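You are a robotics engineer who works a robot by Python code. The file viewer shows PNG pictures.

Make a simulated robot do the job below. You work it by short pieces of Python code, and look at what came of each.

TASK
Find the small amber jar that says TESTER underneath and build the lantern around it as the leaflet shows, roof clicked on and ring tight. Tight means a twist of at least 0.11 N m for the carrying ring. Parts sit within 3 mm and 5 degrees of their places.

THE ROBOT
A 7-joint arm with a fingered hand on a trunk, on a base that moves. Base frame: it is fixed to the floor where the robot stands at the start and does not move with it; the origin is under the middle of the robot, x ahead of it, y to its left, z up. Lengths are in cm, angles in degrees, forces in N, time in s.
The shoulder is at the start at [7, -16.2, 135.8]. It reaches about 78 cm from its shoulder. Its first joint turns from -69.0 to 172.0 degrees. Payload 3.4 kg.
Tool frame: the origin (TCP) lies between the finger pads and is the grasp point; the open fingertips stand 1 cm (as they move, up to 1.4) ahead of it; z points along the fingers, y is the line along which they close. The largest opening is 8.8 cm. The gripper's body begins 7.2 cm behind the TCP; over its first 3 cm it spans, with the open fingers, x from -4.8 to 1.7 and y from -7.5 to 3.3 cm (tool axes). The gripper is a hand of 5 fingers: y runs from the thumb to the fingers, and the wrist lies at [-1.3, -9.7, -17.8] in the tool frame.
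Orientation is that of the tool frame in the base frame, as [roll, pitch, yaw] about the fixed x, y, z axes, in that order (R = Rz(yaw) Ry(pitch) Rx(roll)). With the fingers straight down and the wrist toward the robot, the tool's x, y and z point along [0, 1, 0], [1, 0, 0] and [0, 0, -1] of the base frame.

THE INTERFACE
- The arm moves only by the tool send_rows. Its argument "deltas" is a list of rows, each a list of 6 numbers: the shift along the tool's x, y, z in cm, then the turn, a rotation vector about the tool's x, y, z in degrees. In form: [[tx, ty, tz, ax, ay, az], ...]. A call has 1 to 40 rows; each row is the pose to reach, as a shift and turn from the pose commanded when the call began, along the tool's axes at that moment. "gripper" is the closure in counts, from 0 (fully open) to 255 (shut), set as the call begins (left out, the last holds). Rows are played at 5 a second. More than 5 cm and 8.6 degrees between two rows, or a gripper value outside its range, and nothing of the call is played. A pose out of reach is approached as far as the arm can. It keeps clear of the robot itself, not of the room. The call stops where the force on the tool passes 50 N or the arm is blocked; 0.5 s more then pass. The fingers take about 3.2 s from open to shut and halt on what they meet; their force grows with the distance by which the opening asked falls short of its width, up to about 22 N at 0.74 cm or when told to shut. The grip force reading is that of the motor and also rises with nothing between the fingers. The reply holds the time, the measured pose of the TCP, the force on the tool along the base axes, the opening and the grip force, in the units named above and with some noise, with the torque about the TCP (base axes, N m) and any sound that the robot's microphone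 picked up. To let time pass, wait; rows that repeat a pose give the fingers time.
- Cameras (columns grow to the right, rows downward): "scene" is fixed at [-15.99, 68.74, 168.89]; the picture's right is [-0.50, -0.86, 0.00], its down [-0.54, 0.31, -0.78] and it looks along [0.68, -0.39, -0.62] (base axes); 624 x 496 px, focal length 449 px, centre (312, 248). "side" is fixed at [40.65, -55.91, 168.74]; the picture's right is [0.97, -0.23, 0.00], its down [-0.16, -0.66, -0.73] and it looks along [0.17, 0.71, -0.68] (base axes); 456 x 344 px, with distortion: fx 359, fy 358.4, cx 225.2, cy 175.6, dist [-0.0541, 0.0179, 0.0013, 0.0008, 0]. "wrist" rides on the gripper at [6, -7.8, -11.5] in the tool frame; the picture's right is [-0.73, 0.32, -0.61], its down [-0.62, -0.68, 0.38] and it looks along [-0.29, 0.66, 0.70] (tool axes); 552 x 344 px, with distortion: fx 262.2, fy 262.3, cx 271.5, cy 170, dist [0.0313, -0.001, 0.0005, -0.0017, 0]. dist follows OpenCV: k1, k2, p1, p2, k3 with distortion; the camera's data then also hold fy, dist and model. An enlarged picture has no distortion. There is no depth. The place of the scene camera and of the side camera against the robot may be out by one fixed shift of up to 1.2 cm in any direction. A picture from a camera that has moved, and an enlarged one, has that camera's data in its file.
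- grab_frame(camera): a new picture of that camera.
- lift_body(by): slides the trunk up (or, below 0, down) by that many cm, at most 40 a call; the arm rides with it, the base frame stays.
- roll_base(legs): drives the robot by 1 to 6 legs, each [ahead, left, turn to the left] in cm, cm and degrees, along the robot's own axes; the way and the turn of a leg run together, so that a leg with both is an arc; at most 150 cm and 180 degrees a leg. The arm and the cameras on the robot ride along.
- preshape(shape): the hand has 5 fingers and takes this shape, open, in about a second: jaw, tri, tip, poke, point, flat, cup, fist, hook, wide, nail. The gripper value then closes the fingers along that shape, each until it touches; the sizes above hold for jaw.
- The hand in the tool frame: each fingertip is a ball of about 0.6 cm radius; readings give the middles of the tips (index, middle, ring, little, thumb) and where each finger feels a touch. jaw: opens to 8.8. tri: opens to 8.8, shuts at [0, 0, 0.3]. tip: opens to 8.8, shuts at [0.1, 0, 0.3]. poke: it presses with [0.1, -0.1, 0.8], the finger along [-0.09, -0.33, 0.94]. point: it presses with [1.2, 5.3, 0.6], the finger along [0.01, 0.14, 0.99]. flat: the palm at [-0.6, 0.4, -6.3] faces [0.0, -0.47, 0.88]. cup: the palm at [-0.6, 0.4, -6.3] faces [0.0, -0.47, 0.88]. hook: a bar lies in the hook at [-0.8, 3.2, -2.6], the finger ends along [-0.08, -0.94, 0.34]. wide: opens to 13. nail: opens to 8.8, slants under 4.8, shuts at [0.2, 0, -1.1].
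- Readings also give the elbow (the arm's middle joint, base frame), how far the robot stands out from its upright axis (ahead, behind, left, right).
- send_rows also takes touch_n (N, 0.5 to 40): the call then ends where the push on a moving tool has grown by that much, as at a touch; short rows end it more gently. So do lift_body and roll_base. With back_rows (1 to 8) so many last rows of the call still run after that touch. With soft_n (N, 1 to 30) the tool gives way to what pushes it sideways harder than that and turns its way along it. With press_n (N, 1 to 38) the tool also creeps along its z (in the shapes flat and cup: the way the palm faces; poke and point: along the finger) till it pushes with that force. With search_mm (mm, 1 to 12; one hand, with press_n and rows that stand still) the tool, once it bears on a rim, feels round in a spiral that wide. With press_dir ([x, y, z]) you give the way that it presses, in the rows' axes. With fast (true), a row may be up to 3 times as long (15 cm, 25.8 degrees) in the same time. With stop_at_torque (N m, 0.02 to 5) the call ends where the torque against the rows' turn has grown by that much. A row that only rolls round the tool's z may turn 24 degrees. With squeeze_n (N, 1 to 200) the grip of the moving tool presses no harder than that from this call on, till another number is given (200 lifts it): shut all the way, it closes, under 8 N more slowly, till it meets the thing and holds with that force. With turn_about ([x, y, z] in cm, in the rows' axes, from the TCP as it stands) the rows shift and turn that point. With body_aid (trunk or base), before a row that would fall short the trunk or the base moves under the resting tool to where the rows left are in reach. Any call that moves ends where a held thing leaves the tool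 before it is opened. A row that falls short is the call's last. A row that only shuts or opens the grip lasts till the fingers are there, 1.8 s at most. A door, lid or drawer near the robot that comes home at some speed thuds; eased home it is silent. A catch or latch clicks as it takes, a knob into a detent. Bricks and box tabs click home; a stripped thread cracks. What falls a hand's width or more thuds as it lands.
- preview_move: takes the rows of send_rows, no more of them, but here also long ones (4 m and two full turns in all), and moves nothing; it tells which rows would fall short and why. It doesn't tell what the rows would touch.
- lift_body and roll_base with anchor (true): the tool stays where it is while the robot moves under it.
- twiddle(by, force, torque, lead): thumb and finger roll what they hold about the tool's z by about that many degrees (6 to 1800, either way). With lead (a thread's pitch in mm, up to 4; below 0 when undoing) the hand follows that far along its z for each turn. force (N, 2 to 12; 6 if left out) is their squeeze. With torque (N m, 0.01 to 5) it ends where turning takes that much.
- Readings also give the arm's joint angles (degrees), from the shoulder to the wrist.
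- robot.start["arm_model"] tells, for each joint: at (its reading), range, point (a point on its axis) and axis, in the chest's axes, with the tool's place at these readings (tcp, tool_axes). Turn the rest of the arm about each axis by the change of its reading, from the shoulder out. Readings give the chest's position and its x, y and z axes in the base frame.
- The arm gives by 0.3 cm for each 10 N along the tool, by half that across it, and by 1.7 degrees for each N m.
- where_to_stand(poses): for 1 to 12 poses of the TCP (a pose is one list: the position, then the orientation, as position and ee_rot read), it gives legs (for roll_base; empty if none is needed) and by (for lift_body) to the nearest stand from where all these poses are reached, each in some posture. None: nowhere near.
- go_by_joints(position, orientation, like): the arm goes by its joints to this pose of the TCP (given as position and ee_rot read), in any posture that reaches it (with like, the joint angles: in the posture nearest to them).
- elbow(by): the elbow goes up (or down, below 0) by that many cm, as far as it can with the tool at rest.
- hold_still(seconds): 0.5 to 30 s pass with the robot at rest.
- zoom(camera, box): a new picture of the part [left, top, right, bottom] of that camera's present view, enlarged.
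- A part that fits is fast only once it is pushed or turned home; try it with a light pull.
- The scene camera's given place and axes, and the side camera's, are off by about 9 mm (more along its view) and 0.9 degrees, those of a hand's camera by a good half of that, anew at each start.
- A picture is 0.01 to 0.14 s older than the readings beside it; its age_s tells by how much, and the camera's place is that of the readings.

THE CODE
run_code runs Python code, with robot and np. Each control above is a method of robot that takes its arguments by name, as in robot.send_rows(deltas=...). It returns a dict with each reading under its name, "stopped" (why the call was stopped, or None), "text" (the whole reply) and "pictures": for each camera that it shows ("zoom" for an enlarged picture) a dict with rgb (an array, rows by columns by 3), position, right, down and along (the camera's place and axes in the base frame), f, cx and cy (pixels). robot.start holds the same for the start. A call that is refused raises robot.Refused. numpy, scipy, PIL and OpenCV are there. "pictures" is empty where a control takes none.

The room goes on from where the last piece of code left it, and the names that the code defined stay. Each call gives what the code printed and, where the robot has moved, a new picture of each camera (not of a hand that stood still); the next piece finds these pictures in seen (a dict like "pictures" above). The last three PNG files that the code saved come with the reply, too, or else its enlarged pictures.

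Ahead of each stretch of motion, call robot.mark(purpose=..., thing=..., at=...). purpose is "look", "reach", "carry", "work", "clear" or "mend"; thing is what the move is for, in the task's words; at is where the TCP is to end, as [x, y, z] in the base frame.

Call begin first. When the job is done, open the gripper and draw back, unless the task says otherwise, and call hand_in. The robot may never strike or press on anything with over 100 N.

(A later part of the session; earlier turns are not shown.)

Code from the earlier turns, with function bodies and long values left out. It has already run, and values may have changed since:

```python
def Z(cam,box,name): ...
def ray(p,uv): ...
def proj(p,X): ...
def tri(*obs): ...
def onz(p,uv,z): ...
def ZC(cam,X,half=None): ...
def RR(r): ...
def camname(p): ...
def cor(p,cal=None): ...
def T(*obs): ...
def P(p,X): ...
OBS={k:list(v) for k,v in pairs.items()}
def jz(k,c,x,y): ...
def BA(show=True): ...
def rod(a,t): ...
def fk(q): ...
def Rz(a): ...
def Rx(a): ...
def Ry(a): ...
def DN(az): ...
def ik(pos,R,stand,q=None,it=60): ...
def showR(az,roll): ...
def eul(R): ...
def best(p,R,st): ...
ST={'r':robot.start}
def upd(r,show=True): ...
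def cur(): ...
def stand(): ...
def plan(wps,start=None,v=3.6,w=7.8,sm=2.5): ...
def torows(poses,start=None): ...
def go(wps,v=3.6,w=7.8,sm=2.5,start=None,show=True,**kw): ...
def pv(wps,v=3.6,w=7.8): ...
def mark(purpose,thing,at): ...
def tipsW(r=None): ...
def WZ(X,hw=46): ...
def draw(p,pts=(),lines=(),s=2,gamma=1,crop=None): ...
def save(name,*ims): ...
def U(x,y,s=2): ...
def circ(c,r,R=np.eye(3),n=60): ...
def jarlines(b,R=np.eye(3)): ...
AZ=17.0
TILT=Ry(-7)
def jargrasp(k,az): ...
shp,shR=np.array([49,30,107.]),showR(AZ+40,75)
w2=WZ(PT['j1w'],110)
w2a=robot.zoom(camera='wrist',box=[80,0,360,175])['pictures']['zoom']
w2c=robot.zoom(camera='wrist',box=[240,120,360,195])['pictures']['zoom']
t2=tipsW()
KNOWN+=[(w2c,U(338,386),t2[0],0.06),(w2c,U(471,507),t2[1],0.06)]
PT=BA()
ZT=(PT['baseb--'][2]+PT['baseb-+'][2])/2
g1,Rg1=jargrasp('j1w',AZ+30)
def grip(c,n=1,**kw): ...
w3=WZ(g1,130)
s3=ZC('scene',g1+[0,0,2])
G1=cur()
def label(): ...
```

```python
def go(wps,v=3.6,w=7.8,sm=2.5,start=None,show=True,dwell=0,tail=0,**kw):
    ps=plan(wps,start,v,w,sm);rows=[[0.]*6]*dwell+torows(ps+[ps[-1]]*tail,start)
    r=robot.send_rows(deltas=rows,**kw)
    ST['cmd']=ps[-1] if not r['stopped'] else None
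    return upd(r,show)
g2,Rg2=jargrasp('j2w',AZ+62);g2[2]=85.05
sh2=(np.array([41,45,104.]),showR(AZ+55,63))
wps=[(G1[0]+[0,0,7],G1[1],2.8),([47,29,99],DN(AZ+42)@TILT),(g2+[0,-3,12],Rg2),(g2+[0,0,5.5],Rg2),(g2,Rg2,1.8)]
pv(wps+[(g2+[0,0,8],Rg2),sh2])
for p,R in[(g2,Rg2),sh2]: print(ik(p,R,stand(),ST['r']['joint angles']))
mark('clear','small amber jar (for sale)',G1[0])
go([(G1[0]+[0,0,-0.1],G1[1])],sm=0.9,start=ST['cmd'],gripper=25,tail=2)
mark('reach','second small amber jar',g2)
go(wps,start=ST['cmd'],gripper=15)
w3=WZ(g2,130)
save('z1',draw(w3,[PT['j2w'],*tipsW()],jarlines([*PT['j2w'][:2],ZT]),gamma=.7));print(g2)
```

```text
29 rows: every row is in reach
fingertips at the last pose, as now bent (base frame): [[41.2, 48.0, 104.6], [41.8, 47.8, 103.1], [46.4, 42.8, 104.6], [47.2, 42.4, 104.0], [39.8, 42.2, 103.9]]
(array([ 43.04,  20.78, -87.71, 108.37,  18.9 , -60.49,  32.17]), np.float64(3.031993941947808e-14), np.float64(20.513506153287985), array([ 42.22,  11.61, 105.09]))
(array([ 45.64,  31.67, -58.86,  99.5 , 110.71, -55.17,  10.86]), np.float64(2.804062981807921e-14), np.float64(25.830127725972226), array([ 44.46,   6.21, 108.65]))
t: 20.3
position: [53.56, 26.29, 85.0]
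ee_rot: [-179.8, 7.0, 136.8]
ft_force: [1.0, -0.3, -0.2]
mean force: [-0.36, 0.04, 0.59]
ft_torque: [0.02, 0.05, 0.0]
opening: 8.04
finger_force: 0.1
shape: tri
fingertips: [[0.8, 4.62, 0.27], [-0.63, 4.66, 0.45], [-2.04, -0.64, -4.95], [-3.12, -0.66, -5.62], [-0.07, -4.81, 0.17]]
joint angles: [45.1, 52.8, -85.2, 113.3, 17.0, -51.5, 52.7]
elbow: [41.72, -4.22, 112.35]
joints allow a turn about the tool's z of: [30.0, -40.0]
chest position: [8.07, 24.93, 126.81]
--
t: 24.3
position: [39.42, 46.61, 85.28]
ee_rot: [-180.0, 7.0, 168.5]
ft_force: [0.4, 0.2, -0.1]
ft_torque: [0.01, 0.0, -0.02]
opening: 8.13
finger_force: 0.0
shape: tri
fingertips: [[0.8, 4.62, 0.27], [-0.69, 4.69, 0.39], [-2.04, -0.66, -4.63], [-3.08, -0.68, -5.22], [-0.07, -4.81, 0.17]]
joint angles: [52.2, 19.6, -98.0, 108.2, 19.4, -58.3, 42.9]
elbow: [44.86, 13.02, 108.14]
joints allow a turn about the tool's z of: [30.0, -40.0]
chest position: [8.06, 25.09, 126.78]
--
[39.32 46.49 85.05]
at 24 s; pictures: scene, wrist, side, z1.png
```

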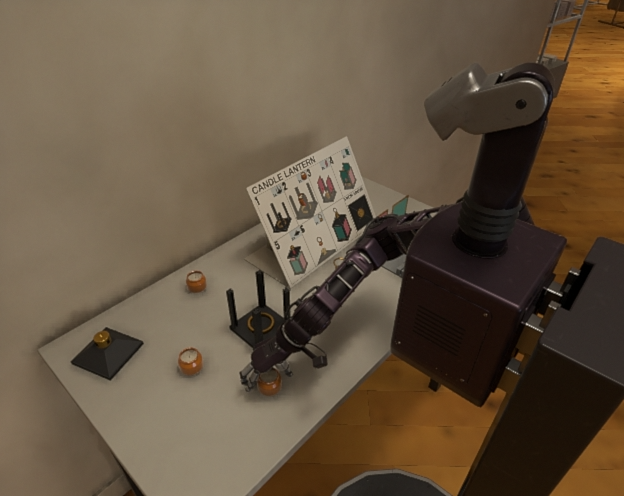

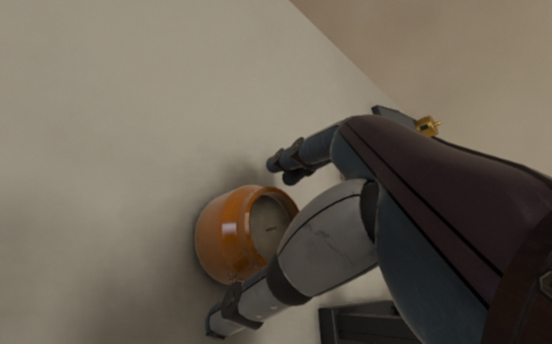

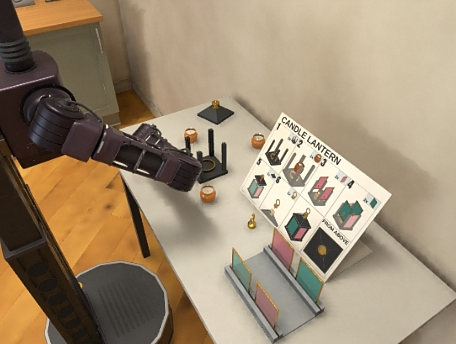

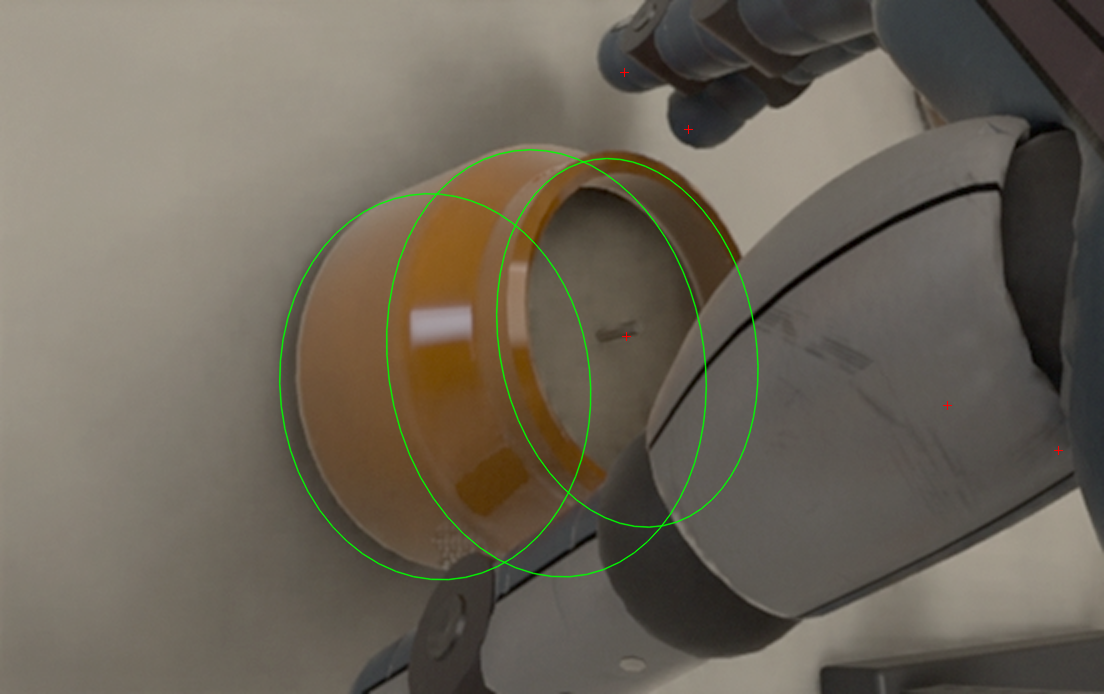

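```python
OBS['j2w'].append((w3,U(633,328)))
go([(g2+[0,0,-0.2],Rg2)],sm=0.9,start=ST['cmd'],gripper=255,squeeze_n=12,tail=7)
G2=ST['cmd'];G2m=cur()
assert 4.3<ST['r']['opening']<5 and ST['r']['finger_force']>10
mark('look','second jar underside',sh2[0])
go([(G2[0]+[0,0,7],None,3),sh2],start=ST['cmd'])
label()
```

```text
t: 26.4
position: [39.41, 46.74, 85.11]
ee_rot: [179.9, 7.0, 168.5]
ft_force: [0.6, -0.1, 0.6]
mean force: [0.15, 0.03, -0.24]
ft_torque: [0.0, -0.01, 0.0]
opening: 5.9
finger_force: 12.3
shape: tri
fingertips: [[0.72, 4.01, 0.45], [-0.84, 2.9, 0.32], [-2.04, -0.61, -4.9], [-3.08, -0.67, -5.27], [0.1, -3.0, 0.25]]
touch: [-, [-0.66, 2.61, 0.27], -, -, [0.11, -2.63, 0.3]]
joint angles: [52.1, 19.5, -98.0, 107.9, 19.4, -58.1, 42.8]
elbow: [44.45, 13.16, 108.28]
joints allow a turn about the tool's z of: [30.0, -40.0]
chest position: [8.06, 25.08, 126.78]
--
Traceback (most recent call last):
  File "code20", line 5, in <module>
    assert 4.3<ST['r']['opening']<5 and ST['r']['finger_force']>10
           ^^^^^^^^^^^^^^^^^^^^^^^^^^^^^^^^^^^^^^^^^^^^^^^^^^^^^^^
AssertionError
at 26 s; pictures: scene, wrist, side
```

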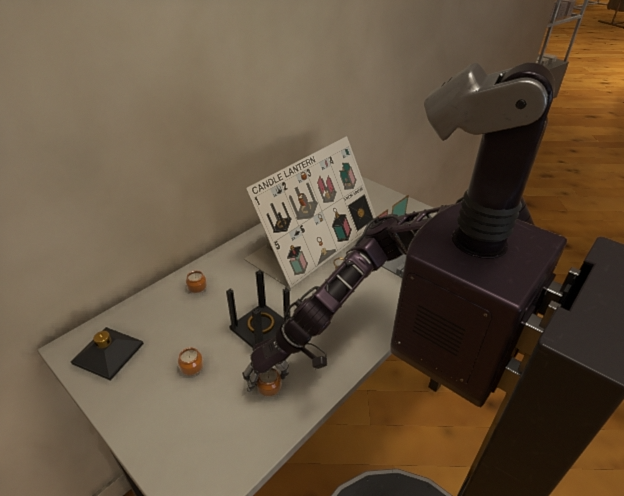

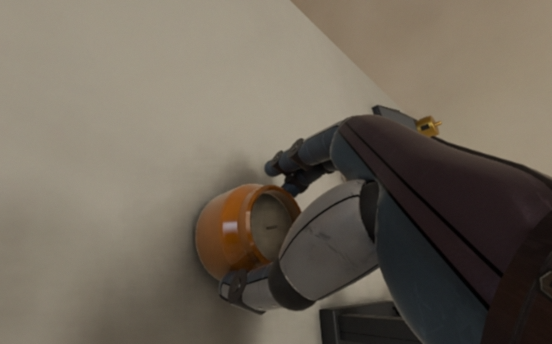

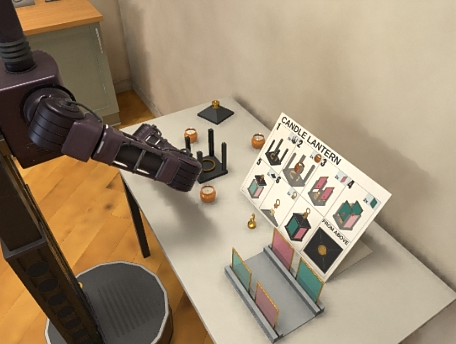

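```python
r=robot.grab_frame(camera='wrist');print(r['text']);print(r.keys())
w3=WZ(g2+[0,3,1],80);s3=ZC('scene',g2+[0,0,2])
save('z1',draw(w3,tipsW(),gamma=.7));save('z2',draw(s3,tipsW(),gamma=.7))
```

```text
taken
dict_keys(['stopped', 'text', 'taken', 'pictures'])
at 26 s; pictures: z1.png, z2.png
```

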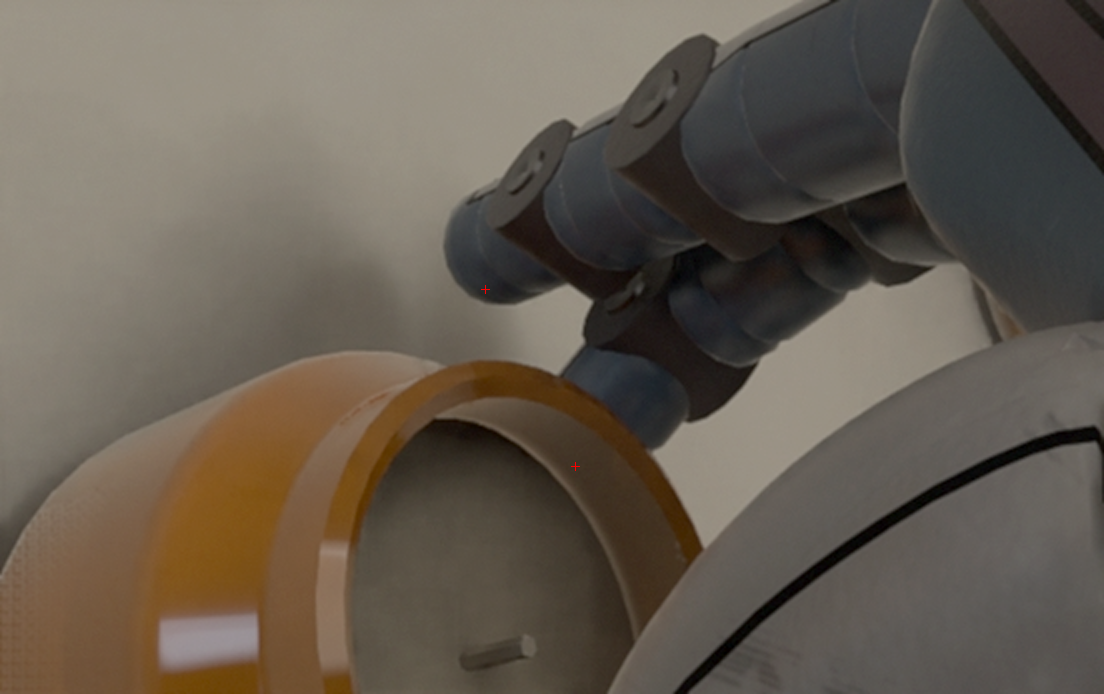

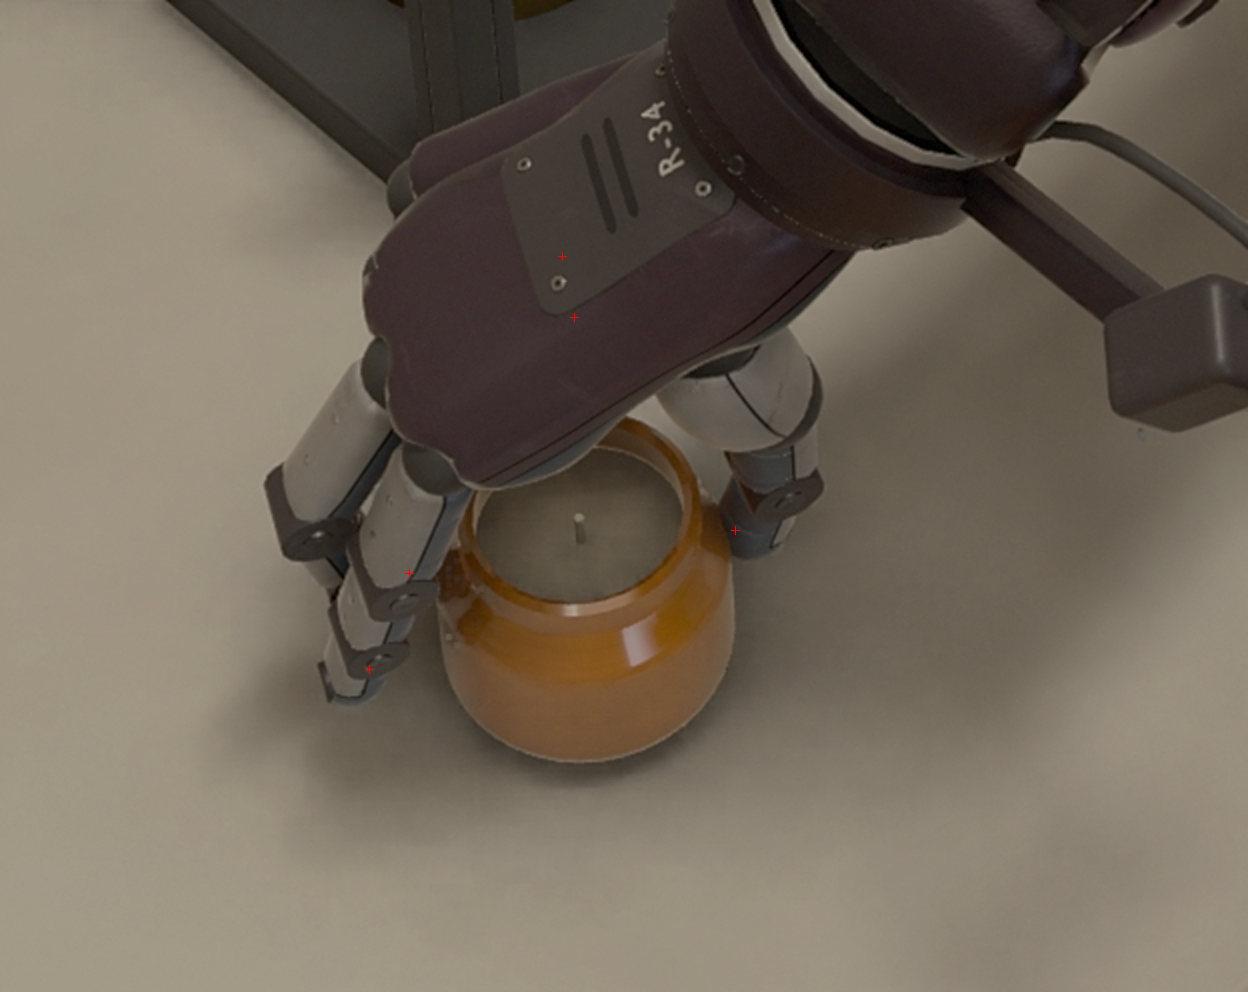

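```python
p,R=ST['cmd'];pn=p+DN(AZ+62)@[-0.22,-0.1,0.05]
mark('mend','second small amber jar',pn)
go([(p,R),(p+1e-3,R,0.001),(pn,R,0.3)],sm=0.9,start=ST['cmd'],gripper=75)
grip(255,squeeze_n=12)
```

```text
t: 27.9
position: [39.66, 46.67, 84.94]
ee_rot: [179.9, 7.0, 168.6]
ft_force: [-0.7, 1.4, 1.0]
ft_torque: [0.01, 0.0, 0.0]
opening: 5.36
finger_force: 0.0
shape: tri
fingertips: [[0.69, 3.12, 0.43], [-0.78, 3.05, 0.4], [-2.04, -0.61, -4.9], [-3.08, -0.67, -5.27], [0.06, -3.29, 0.21]]
touch: [[0.72, 2.6, 0.38], -, -, -, -]
joint angles: [52.0, 19.7, -98.0, 107.6, 19.3, -57.6, 42.7]
elbow: [44.41, 12.88, 107.83]
joints allow a turn about the tool's z of: [30.0, -40.0]
chest position: [8.05, 25.11, 126.79]
--
t: 29.2
position: [39.63, 46.61, 85.02]
ee_rot: [179.9, 7.0, 168.5]
ft_force: [-0.2, 0.5, -0.2]
mean force: [0.09, 0.17, 0.18]
ft_torque: [-0.01, 0.01, 0.0]
opening: 4.57
finger_force: 12.1
shape: tri
fingertips: [[0.76, 3.02, 0.26], [-0.75, 2.79, 0.28], [-2.0, -0.63, -5.0], [-3.0, -0.74, -5.42], [0.15, -2.94, 0.27]]
touch: [[0.71, 2.57, 0.24], [-0.64, 2.48, 0.38], -, -, [0.22, -2.67, 0.24]]
joint angles: [52.0, 19.7, -98.0, 107.5, 19.3, -57.6, 42.7]
elbow: [44.41, 12.88, 107.83]
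joints allow a turn about the tool's z of: [30.0, -40.0]
chest position: [8.07, 25.1, 126.78]
--
at 29 s; pictures: scene, wrist, side
```

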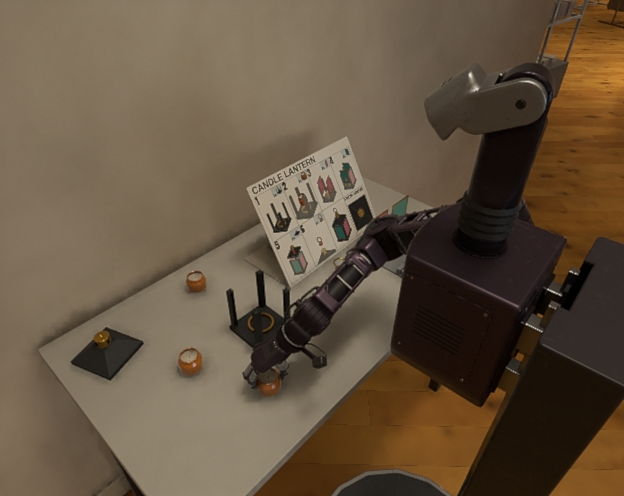

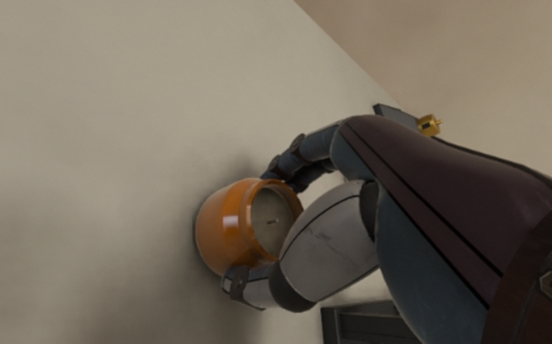

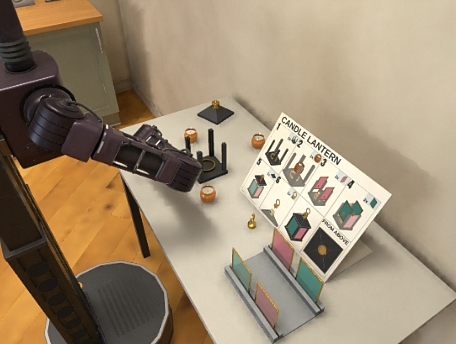

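```python
G2=ST['cmd'];G2m=cur()
mark('look','second jar underside',sh2[0])
go([(G2[0]+[0,0,7],None,3),sh2],start=ST['cmd'])
label()
```

```text
t: 32.6
position: [41.1, 45.21, 104.18]
ee_rot: [179.3, -63.1, 162.3]
ft_force: [0.3, 0.2, -2.0]
ft_torque: [0.01, -0.02, 0.0]
opening: 4.55
finger_force: 12.0
shape: tri
fingertips: [[0.76, 3.02, 0.26], [-0.75, 2.79, 0.28], [-2.02, -0.5, -5.56], [-3.09, -0.45, -5.83], [0.15, -2.94, 0.27]]
touch: [[0.73, 2.62, 0.25], [-0.68, 2.56, 0.31], -, -, [0.07, -2.76, 0.26]]
joint angles: [53.2, 34.0, -69.6, 99.5, 118.3, -47.8, 7.5]
elbow: [45.97, 5.49, 111.22]
joints allow a turn about the tool's z of: [130.0, -60.0]
chest position: [8.11, 25.07, 126.8]
--
at 33 s; pictures: scene, wrist, side, z1.png
```

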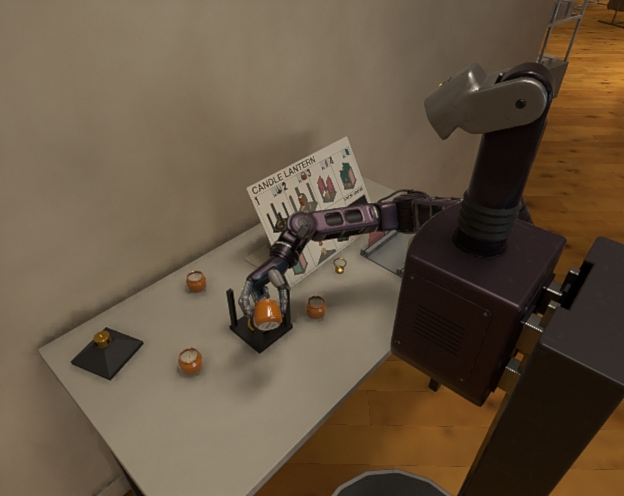

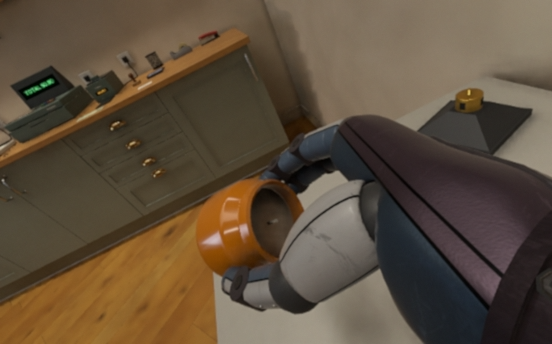

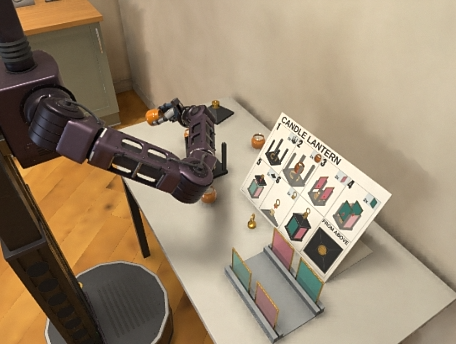

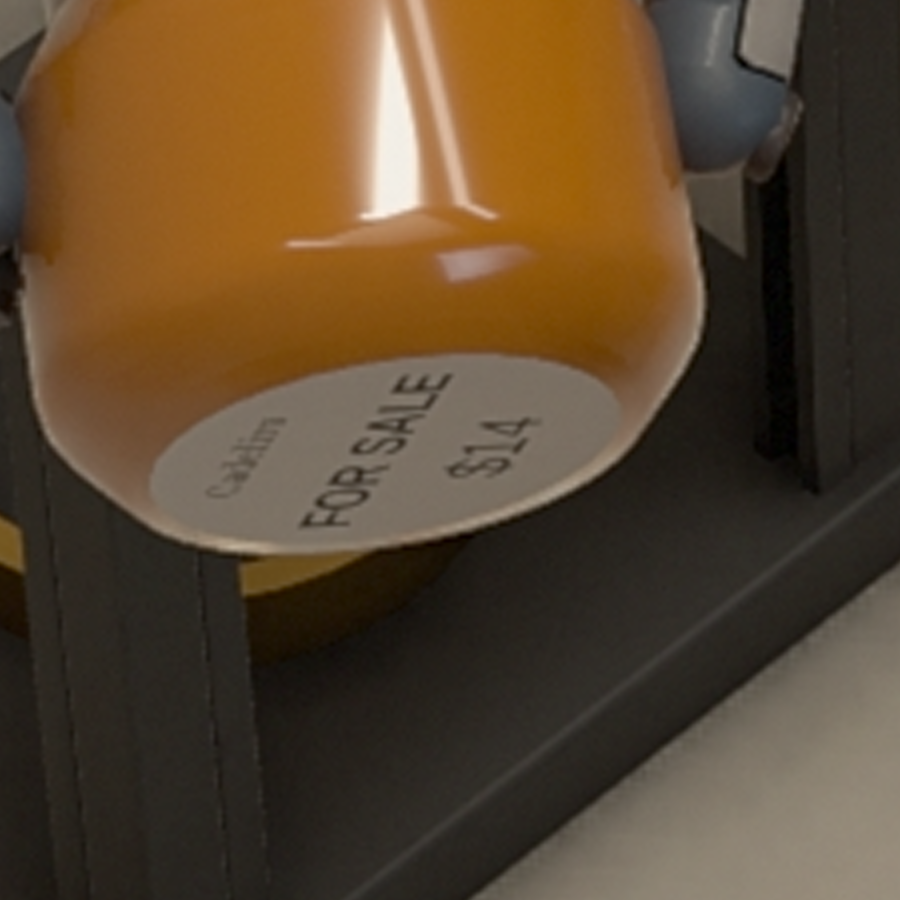

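```python
w4=WZ(PT['stud']-[0,0,3],70);save('z2',draw(w4,[PT[k] for k in('stud','roof--','roof-+','roof+-')],gamma=.7))
def jargrasp(k,az):
    R=DN(az)@TILT
    return np.array([*PT[k][:2],84.8])+DN(az)@[-0.12,0,0],R
g3,Rg3=jargrasp('j3w',AZ+52)
sh3=(np.array([47,55,105.]),showR(AZ+52,65))
wps=[(G2[0]+[0,0,8],G2[1],2.8),(g3+[0,0,9],Rg3),(g3+[0,0,5],Rg3),(g3,Rg3,1.8)]
pv([G2]+wps+[(g3+[0,0,9],Rg3),sh3])
for p,R in[(g3,Rg3),sh3]: print(ik(p,R,stand(),ST['r']['joint angles']))
mark('carry','second jar (for sale) back to its place',G2[0])
go([(G2[0]+[0,0,7],G2[1]),(G2[0]+[0,0,1.5],None,3),(G2[0],None,0.6)],start=ST['cmd']);print(G2m[0])
```

```text
36 rows: every row is in reach
fingertips at the last pose, as now bent (base frame): [[47.5, 58.0, 105.4], [48.0, 57.6, 104.1], [52.2, 52.5, 105.4], [53.0, 52.2, 104.6], [45.6, 52.3, 105.0]]
(array([ 54.53,  -6.04, -80.24,  51.75,  37.56, -43.36,  15.58]), np.float64(2.1126031522199662e-13), np.float64(16.958993585017666), array([ 41.61,  26.8 , 109.56]))
(array([ 54.39,  12.5 , -57.35,  69.83, 111.98, -59.86,   4.72]), np.float64(2.9935142598009774e-14), np.float64(21.14267446428687), array([ 45.9 ,  17.31, 110.23]))
t: 36.1
position: [39.58, 46.52, 84.97]
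ee_rot: [179.9, 6.9, 168.7]
ft_force: [-0.9, -0.1, -1.7]
ft_torque: [0.02, 0.0, -0.02]
opening: 4.55
finger_force: 12.3
shape: tri
fingertips: [[0.76, 3.02, 0.26], [-0.75, 2.79, 0.28], [-2.16, -0.37, -5.49], [-3.09, -0.45, -5.83], [0.15, -2.94, 0.27]]
touch: [[0.63, 2.62, 0.22], [-0.69, 2.46, 0.32], -, -, [0.09, -2.65, 0.09]]
joint angles: [53.2, 19.9, -99.5, 108.0, 19.2, -56.9, 44.2]
elbow: [44.97, 13.13, 108.46]
joints allow a turn about the tool's z of: [30.0, -40.0]
chest position: [8.07, 25.1, 126.82]
--
[39.63 46.61 85.02]
at 36 s; pictures: scene, wrist, side, z2.png
```

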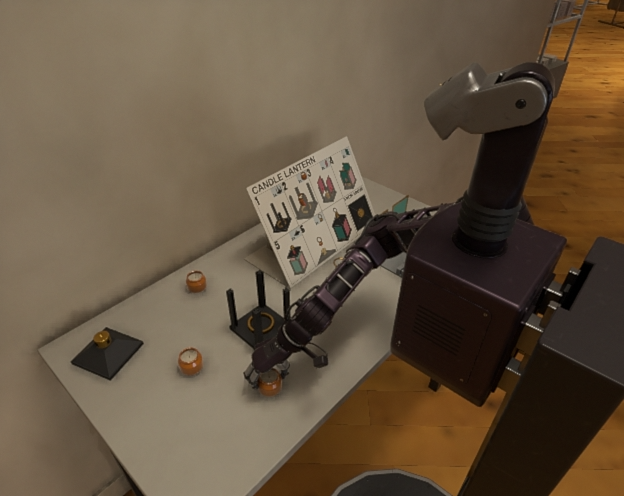

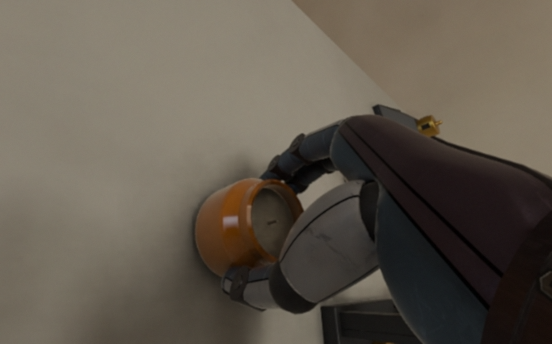

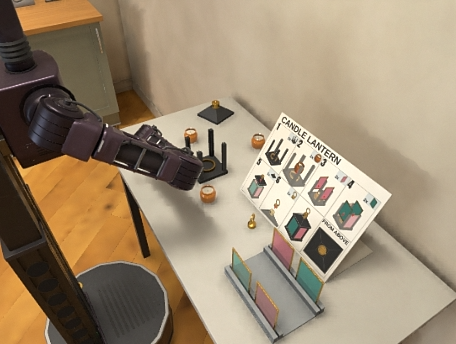

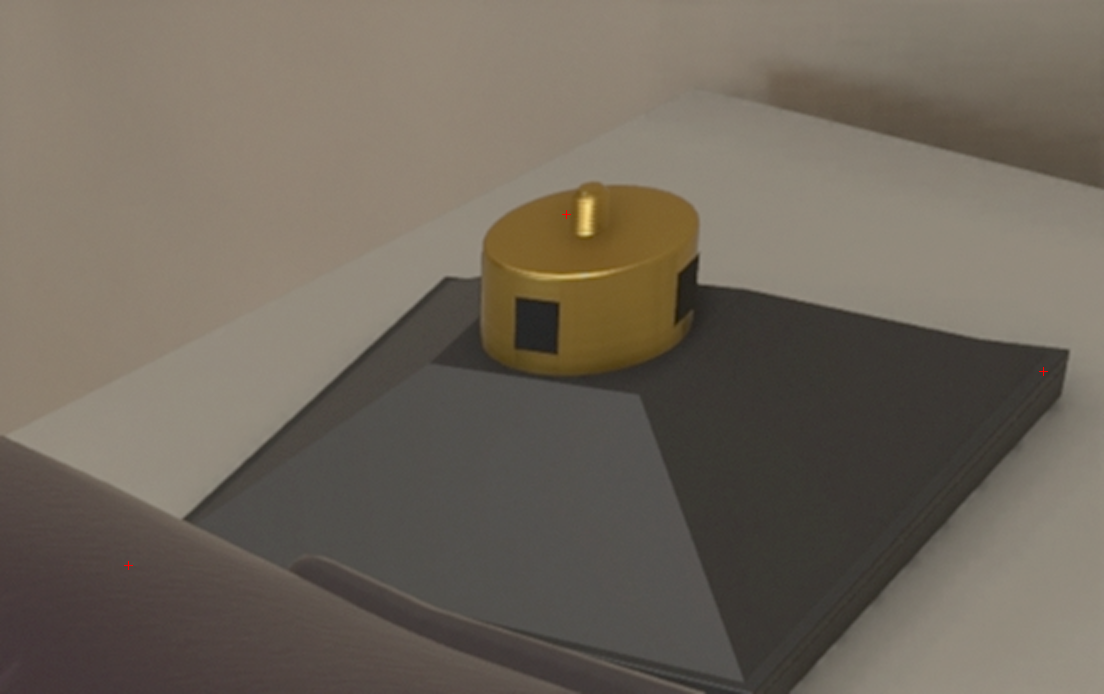

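```python
OBS['stud'].append((w4,U(591,189)));OBS['roof+-'].append((w4,U(1069,350)));OBS['roof--'].append((w4,U(750,690)))
PT=BA();ZT=(PT['baseb--'][2]+PT['baseb-+'][2])/2
g3,Rg3=jargrasp('j3w',AZ+52);g3[2]=ZT+2.55
wps=[(G2[0]+[0,0,8],G2[1],2.8),(g3+[0,0,9],Rg3),(g3+[0,0,5],Rg3),(g3,Rg3,1.8)]
mark('clear','second jar (for sale)',G2[0])
go([(G2[0]+[0,0,-0.1],G2[1])],sm=0.9,start=ST['cmd'],gripper=25,tail=2)
mark('reach','third small amber jar',g3)
go(wps,start=ST['cmd'],gripper=15)
w3=WZ(g3,130)
save('z1',draw(w3,[PT['j3w'],*tipsW()],jarlines([*PT['j3w'][:2],ZT]),gamma=.7));print(g3)
```

```text
{'scene': array([ 0.18, -0.46,  0.01, -0.23,  0.15, -0.35]), 'side': array([-0.48, -0.27, -0.41,  0.38,  0.01,  0.08]), 'wrist': array([ 0.64, -0.52,  0.24, -0.18, -0.29,  0.46])} rms 0.5386099146593533
post++ [59.1  46.71 95.49] 0.03
post+- [61.73 37.85 95.49] 0.04
post-- [52.89 35.06 95.48] 0.02
post-+ [50.23 44.   95.47] 0.02
base-+ [48.93 44.68 83.43] 0.04
base-- [52.18 33.95 83.43] 0.13
baseb-+ [48.93 44.71 82.15] 0.06
baseb-- [52.2  33.95 82.16] 0.04
stud [66.86 75.91 89.27] 0.05
roof-- [65.75 67.95 83.19] 0.05
roof-+ [58.82 76.99 83.18] 0.0
roof+- [74.89 74.83 83.17] 0.04
pinkfarL [66.76  0.42 94.48] 0.02
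grfarL [ 70.13 -10.27  94.46] 0.09
grfarR [ 72.55 -18.09  94.47] 0.09
grnearL [54.49 -3.56 94.47] 0.03
grnearR [ 56.83 -11.45  94.48] 0.04
pinknearL [ 57.69 -14.16  94.47] 0.03
pinknearR [ 60.06 -21.94  94.47] 0.01
tabc [ 53.31 -42.45  81.16] 0.11
j1w [53.71 26.26 86.38] 0.08
j2w [39.5  46.62 86.39] 0.05
j3w [53.32 59.94 86.38] 0.01
j4w [78.29 50.12 86.38] 0.04
base+- [63.02 37.24 83.42] 0.09
leafc [65.55 27.16 83.08] 0.06
t: 37.2
position: [39.47, 46.61, 85.09]
ee_rot: [179.9, 6.9, 168.7]
ft_force: [-0.9, -0.4, 1.1]
mean force: [-0.11, -0.03, -0.27]
ft_torque: [-0.02, 0.0, 0.0]
opening: 8.07
finger_force: 0.1
shape: tri
fingertips: [[0.74, 4.55, 0.4], [-0.73, 4.56, 0.32], [-2.04, -0.6, -4.98], [-3.05, -0.62, -5.58], [0.0, -4.74, 0.22]]
joint angles: [53.2, 19.8, -99.5, 107.7, 19.2, -56.8, 44.1]
elbow: [44.98, 13.1, 108.57]
joints allow a turn about the tool's z of: [30.0, -40.0]
chest position: [8.06, 25.1, 126.82]
--
t: 40.5
position: [53.48, 60.15, 84.96]
ee_rot: [-180.0, 7.0, 158.9]
ft_force: [0.1, -0.2, -0.1]
ft_torque: [0.02, 0.01, -0.03]
opening: 8.18
finger_force: 0.0
shape: tri
fingertips: [[0.78, 4.34, 0.43], [-0.78, 4.72, 0.24], [-2.13, -0.59, -4.7], [-3.0, -0.67, -5.23], [0.03, -4.82, 0.2]]
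joint angles: [59.8, -7.5, -91.0, 48.8, 44.8, -39.0, 20.7]
elbow: [42.27, 27.59, 111.66]
joints allow a turn about the tool's z of: [40.0, -10.0]
chest position: [8.12, 25.09, 126.85]
--
[53.43 59.9  84.7 ]
at 41 s; pictures: scene, wrist, side, z1.png
```

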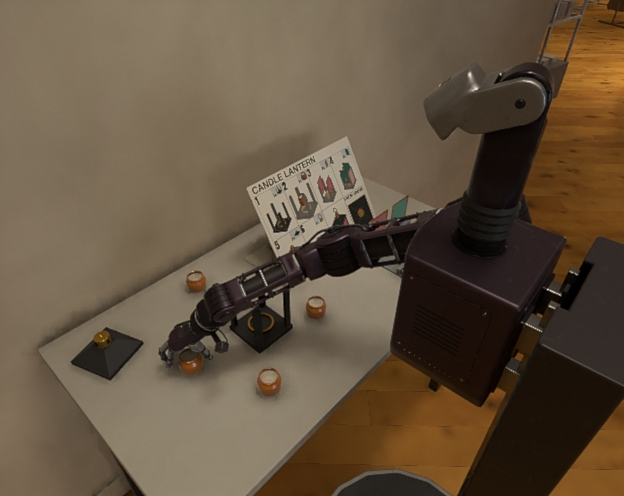

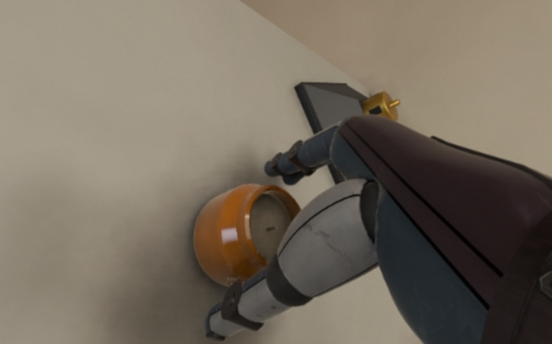

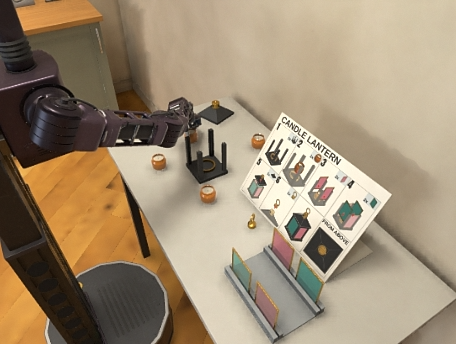

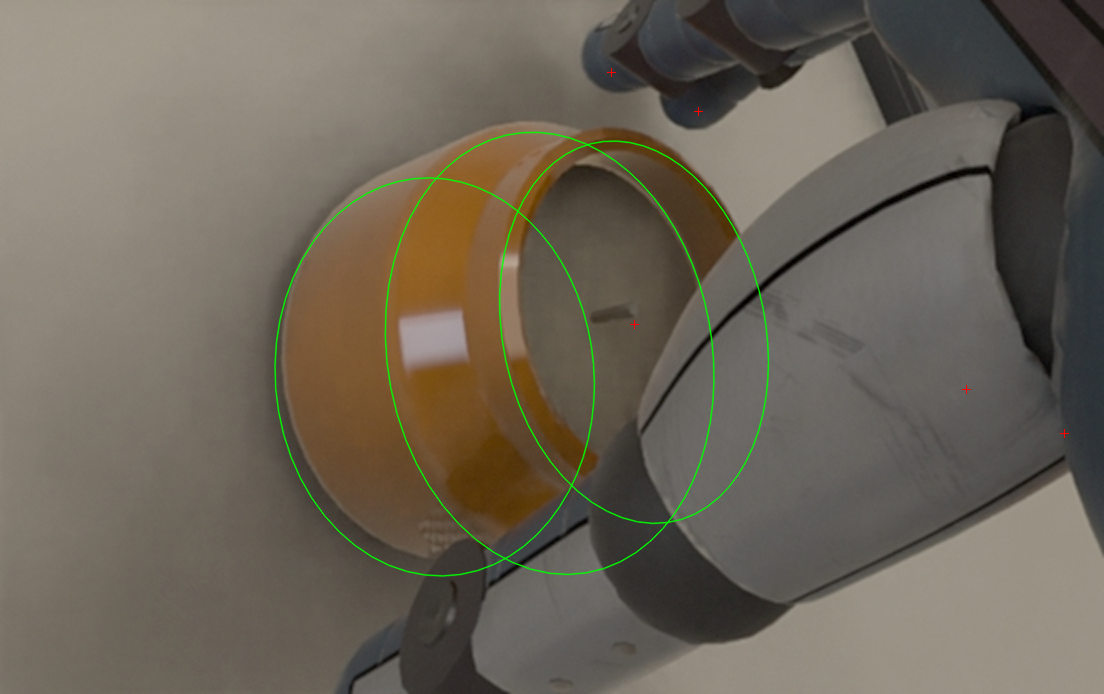

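```python
OBS['j3w'].append((w3,U(633,311)))
w5=robot.zoom(camera='wrist',box=[285,70,415,150])['pictures']['zoom'];save('z2',draw(w5,[PT[k] for k in('stud','roof--','roof-+','roof+-')],gamma=.7))
go([(g3+DN(AZ+52)@[0,-0.12,0],Rg3)],sm=0.9,start=ST['cmd'],gripper=255,squeeze_n=12,tail=7)
G3=ST['cmd'];G3m=cur();print(ST['r']['touch'])
def ntouch(): return sum(1 for t in (ST['r'].get('touch') or []) if t is not None and not isinstance(t,str) and len(t)==3)
if ntouch()==3:
    mark('look','third jar underside',sh3[0])
    go([(G3[0]+[0,0,9],None,3),sh3],start=ST['cmd'])
    label()
```

```text
t: 42.6
position: [53.51, 59.94, 84.8]
ee_rot: [-180.0, 7.0, 158.9]
ft_force: [-0.2, -0.1, -0.5]
mean force: [-0.2, -0.04, -0.14]
ft_torque: [0.0, -0.02, -0.03]
opening: 5.6
finger_force: 12.1
shape: tri
fingertips: [[0.66, 4.03, 0.5], [-0.79, 2.93, 0.3], [-2.07, -0.61, -4.85], [-2.91, -0.69, -5.4], [0.14, -3.1, 0.38]]
touch: [-, [-0.72, 2.53, 0.31], -, -, [0.21, -2.61, 0.31]]
joint angles: [59.7, -7.1, -91.1, 49.5, 44.4, -39.2, 21.1]
elbow: [42.37, 27.5, 111.27]
joints allow a turn about the tool's z of: [50.0, -10.0]
chest position: [8.13, 25.1, 126.85]
--
[None, [-0.72, 2.53, 0.31], None, None, [0.21, -2.61, 0.31]]
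at 43 s; pictures: scene, wrist, side, z2.png
```

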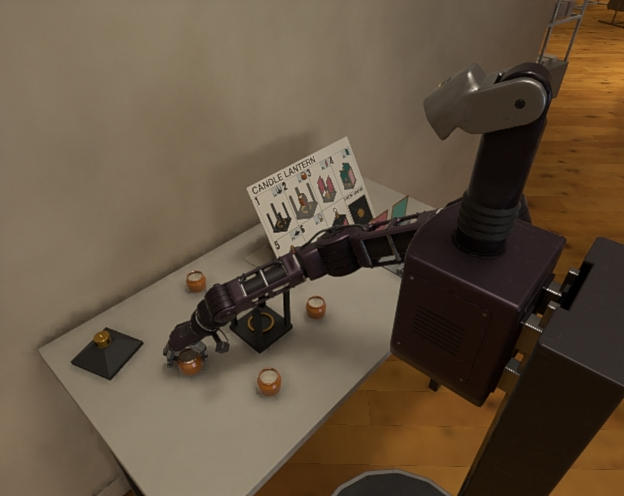

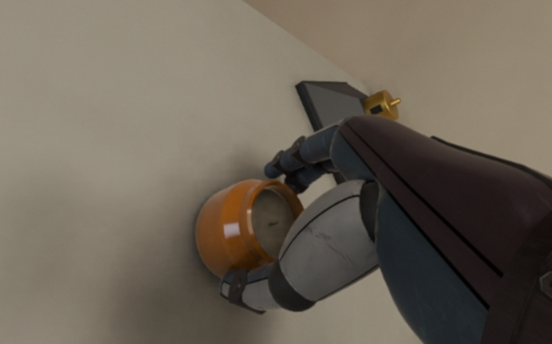

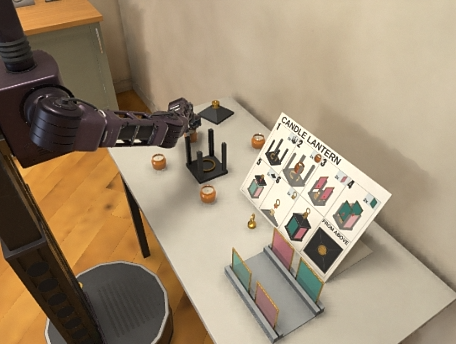

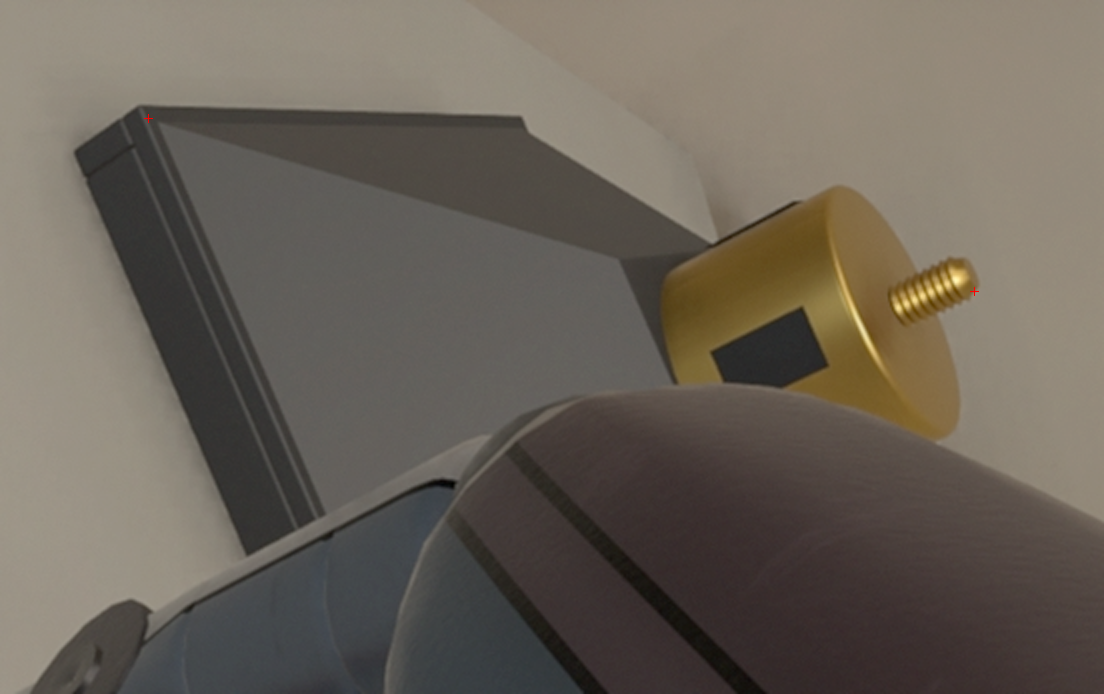

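```python
OBS['stud'].append((w5,U(969,272)));OBS['roof-+'].append((w5,U(140,106)))
mark('mend','third small amber jar',G3[0])
grip(78);grip(255,squeeze_n=12)
G3m=cur()
if ntouch()==3:
    mark('look','third jar underside',sh3[0])
    go([(G3[0]+[0,0,9],None,3),sh3],start=ST['cmd'])
    label()
```

```text
t: 43.4
position: [53.51, 59.95, 84.83]
ee_rot: [-180.0, 7.0, 158.9]
ft_force: [-0.7, -0.2, -0.8]
mean force: [0.05, -0.14, -0.13]
ft_torque: [0.02, -0.01, -0.01]
opening: 6.07
finger_force: 0.1
shape: tri
fingertips: [[0.66, 3.36, 0.62], [-0.8, 3.19, 0.33], [-2.19, -0.58, -4.9], [-2.91, -0.69, -5.4], [0.11, -3.27, 0.33]]
joint angles: [59.7, -7.1, -91.0, 49.6, 44.4, -39.2, 21.1]
elbow: [42.37, 27.5, 111.27]
joints allow a turn about the tool's z of: [50.0, -10.0]
chest position: [8.12, 25.1, 126.85]
--
t: 45.1
position: [53.51, 59.94, 84.79]
ee_rot: [-180.0, 7.0, 158.9]
ft_force: [-0.1, 0.2, -0.3]
mean force: [-0.09, 0.07, 0.01]
ft_torque: [0.0, 0.0, -0.01]
opening: 4.63
finger_force: 12.5
shape: tri
fingertips: [[0.7, 3.02, 0.28], [-0.82, 2.8, 0.29], [-2.12, -0.63, -4.99], [-2.98, -0.66, -5.5], [-0.01, -3.07, 0.32]]
touch: [[0.66, 2.58, 0.29], [-0.65, 2.55, 0.32], -, -, [-0.02, -2.68, 0.21]]
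joint angles: [59.7, -7.1, -91.0, 49.5, 44.4, -39.2, 21.1]
elbow: [42.37, 27.5, 111.27]
joints allow a turn about the tool's z of: [50.0, -10.0]
chest position: [8.13, 25.1, 126.85]
--
t: 49.0
position: [47.07, 55.13, 105.28]
ee_rot: [179.8, -65.1, 159.1]
ft_force: [0.2, 0.4, -1.0]
ft_torque: [0.0, -0.02, 0.0]
opening: 4.6
finger_force: 12.4
shape: tri
fingertips: [[0.7, 3.02, 0.28], [-0.82, 2.8, 0.29], [-2.12, -0.34, -5.49], [-3.11, -0.48, -5.9], [-0.01, -3.08, 0.19]]
touch: [[0.61, 2.58, 0.31], [-0.64, 2.42, 0.26], -, -, [-0.03, -2.69, 0.23]]
joint angles: [54.7, 11.5, -57.1, 69.1, 111.4, -60.0, 5.1]
elbow: [45.84, 17.43, 110.33]
joints allow a turn about the tool's z of: [90.0, -40.0]
chest position: [8.16, 25.05, 126.87]
--
at 49 s; pictures: scene, wrist, side, z1.png
```

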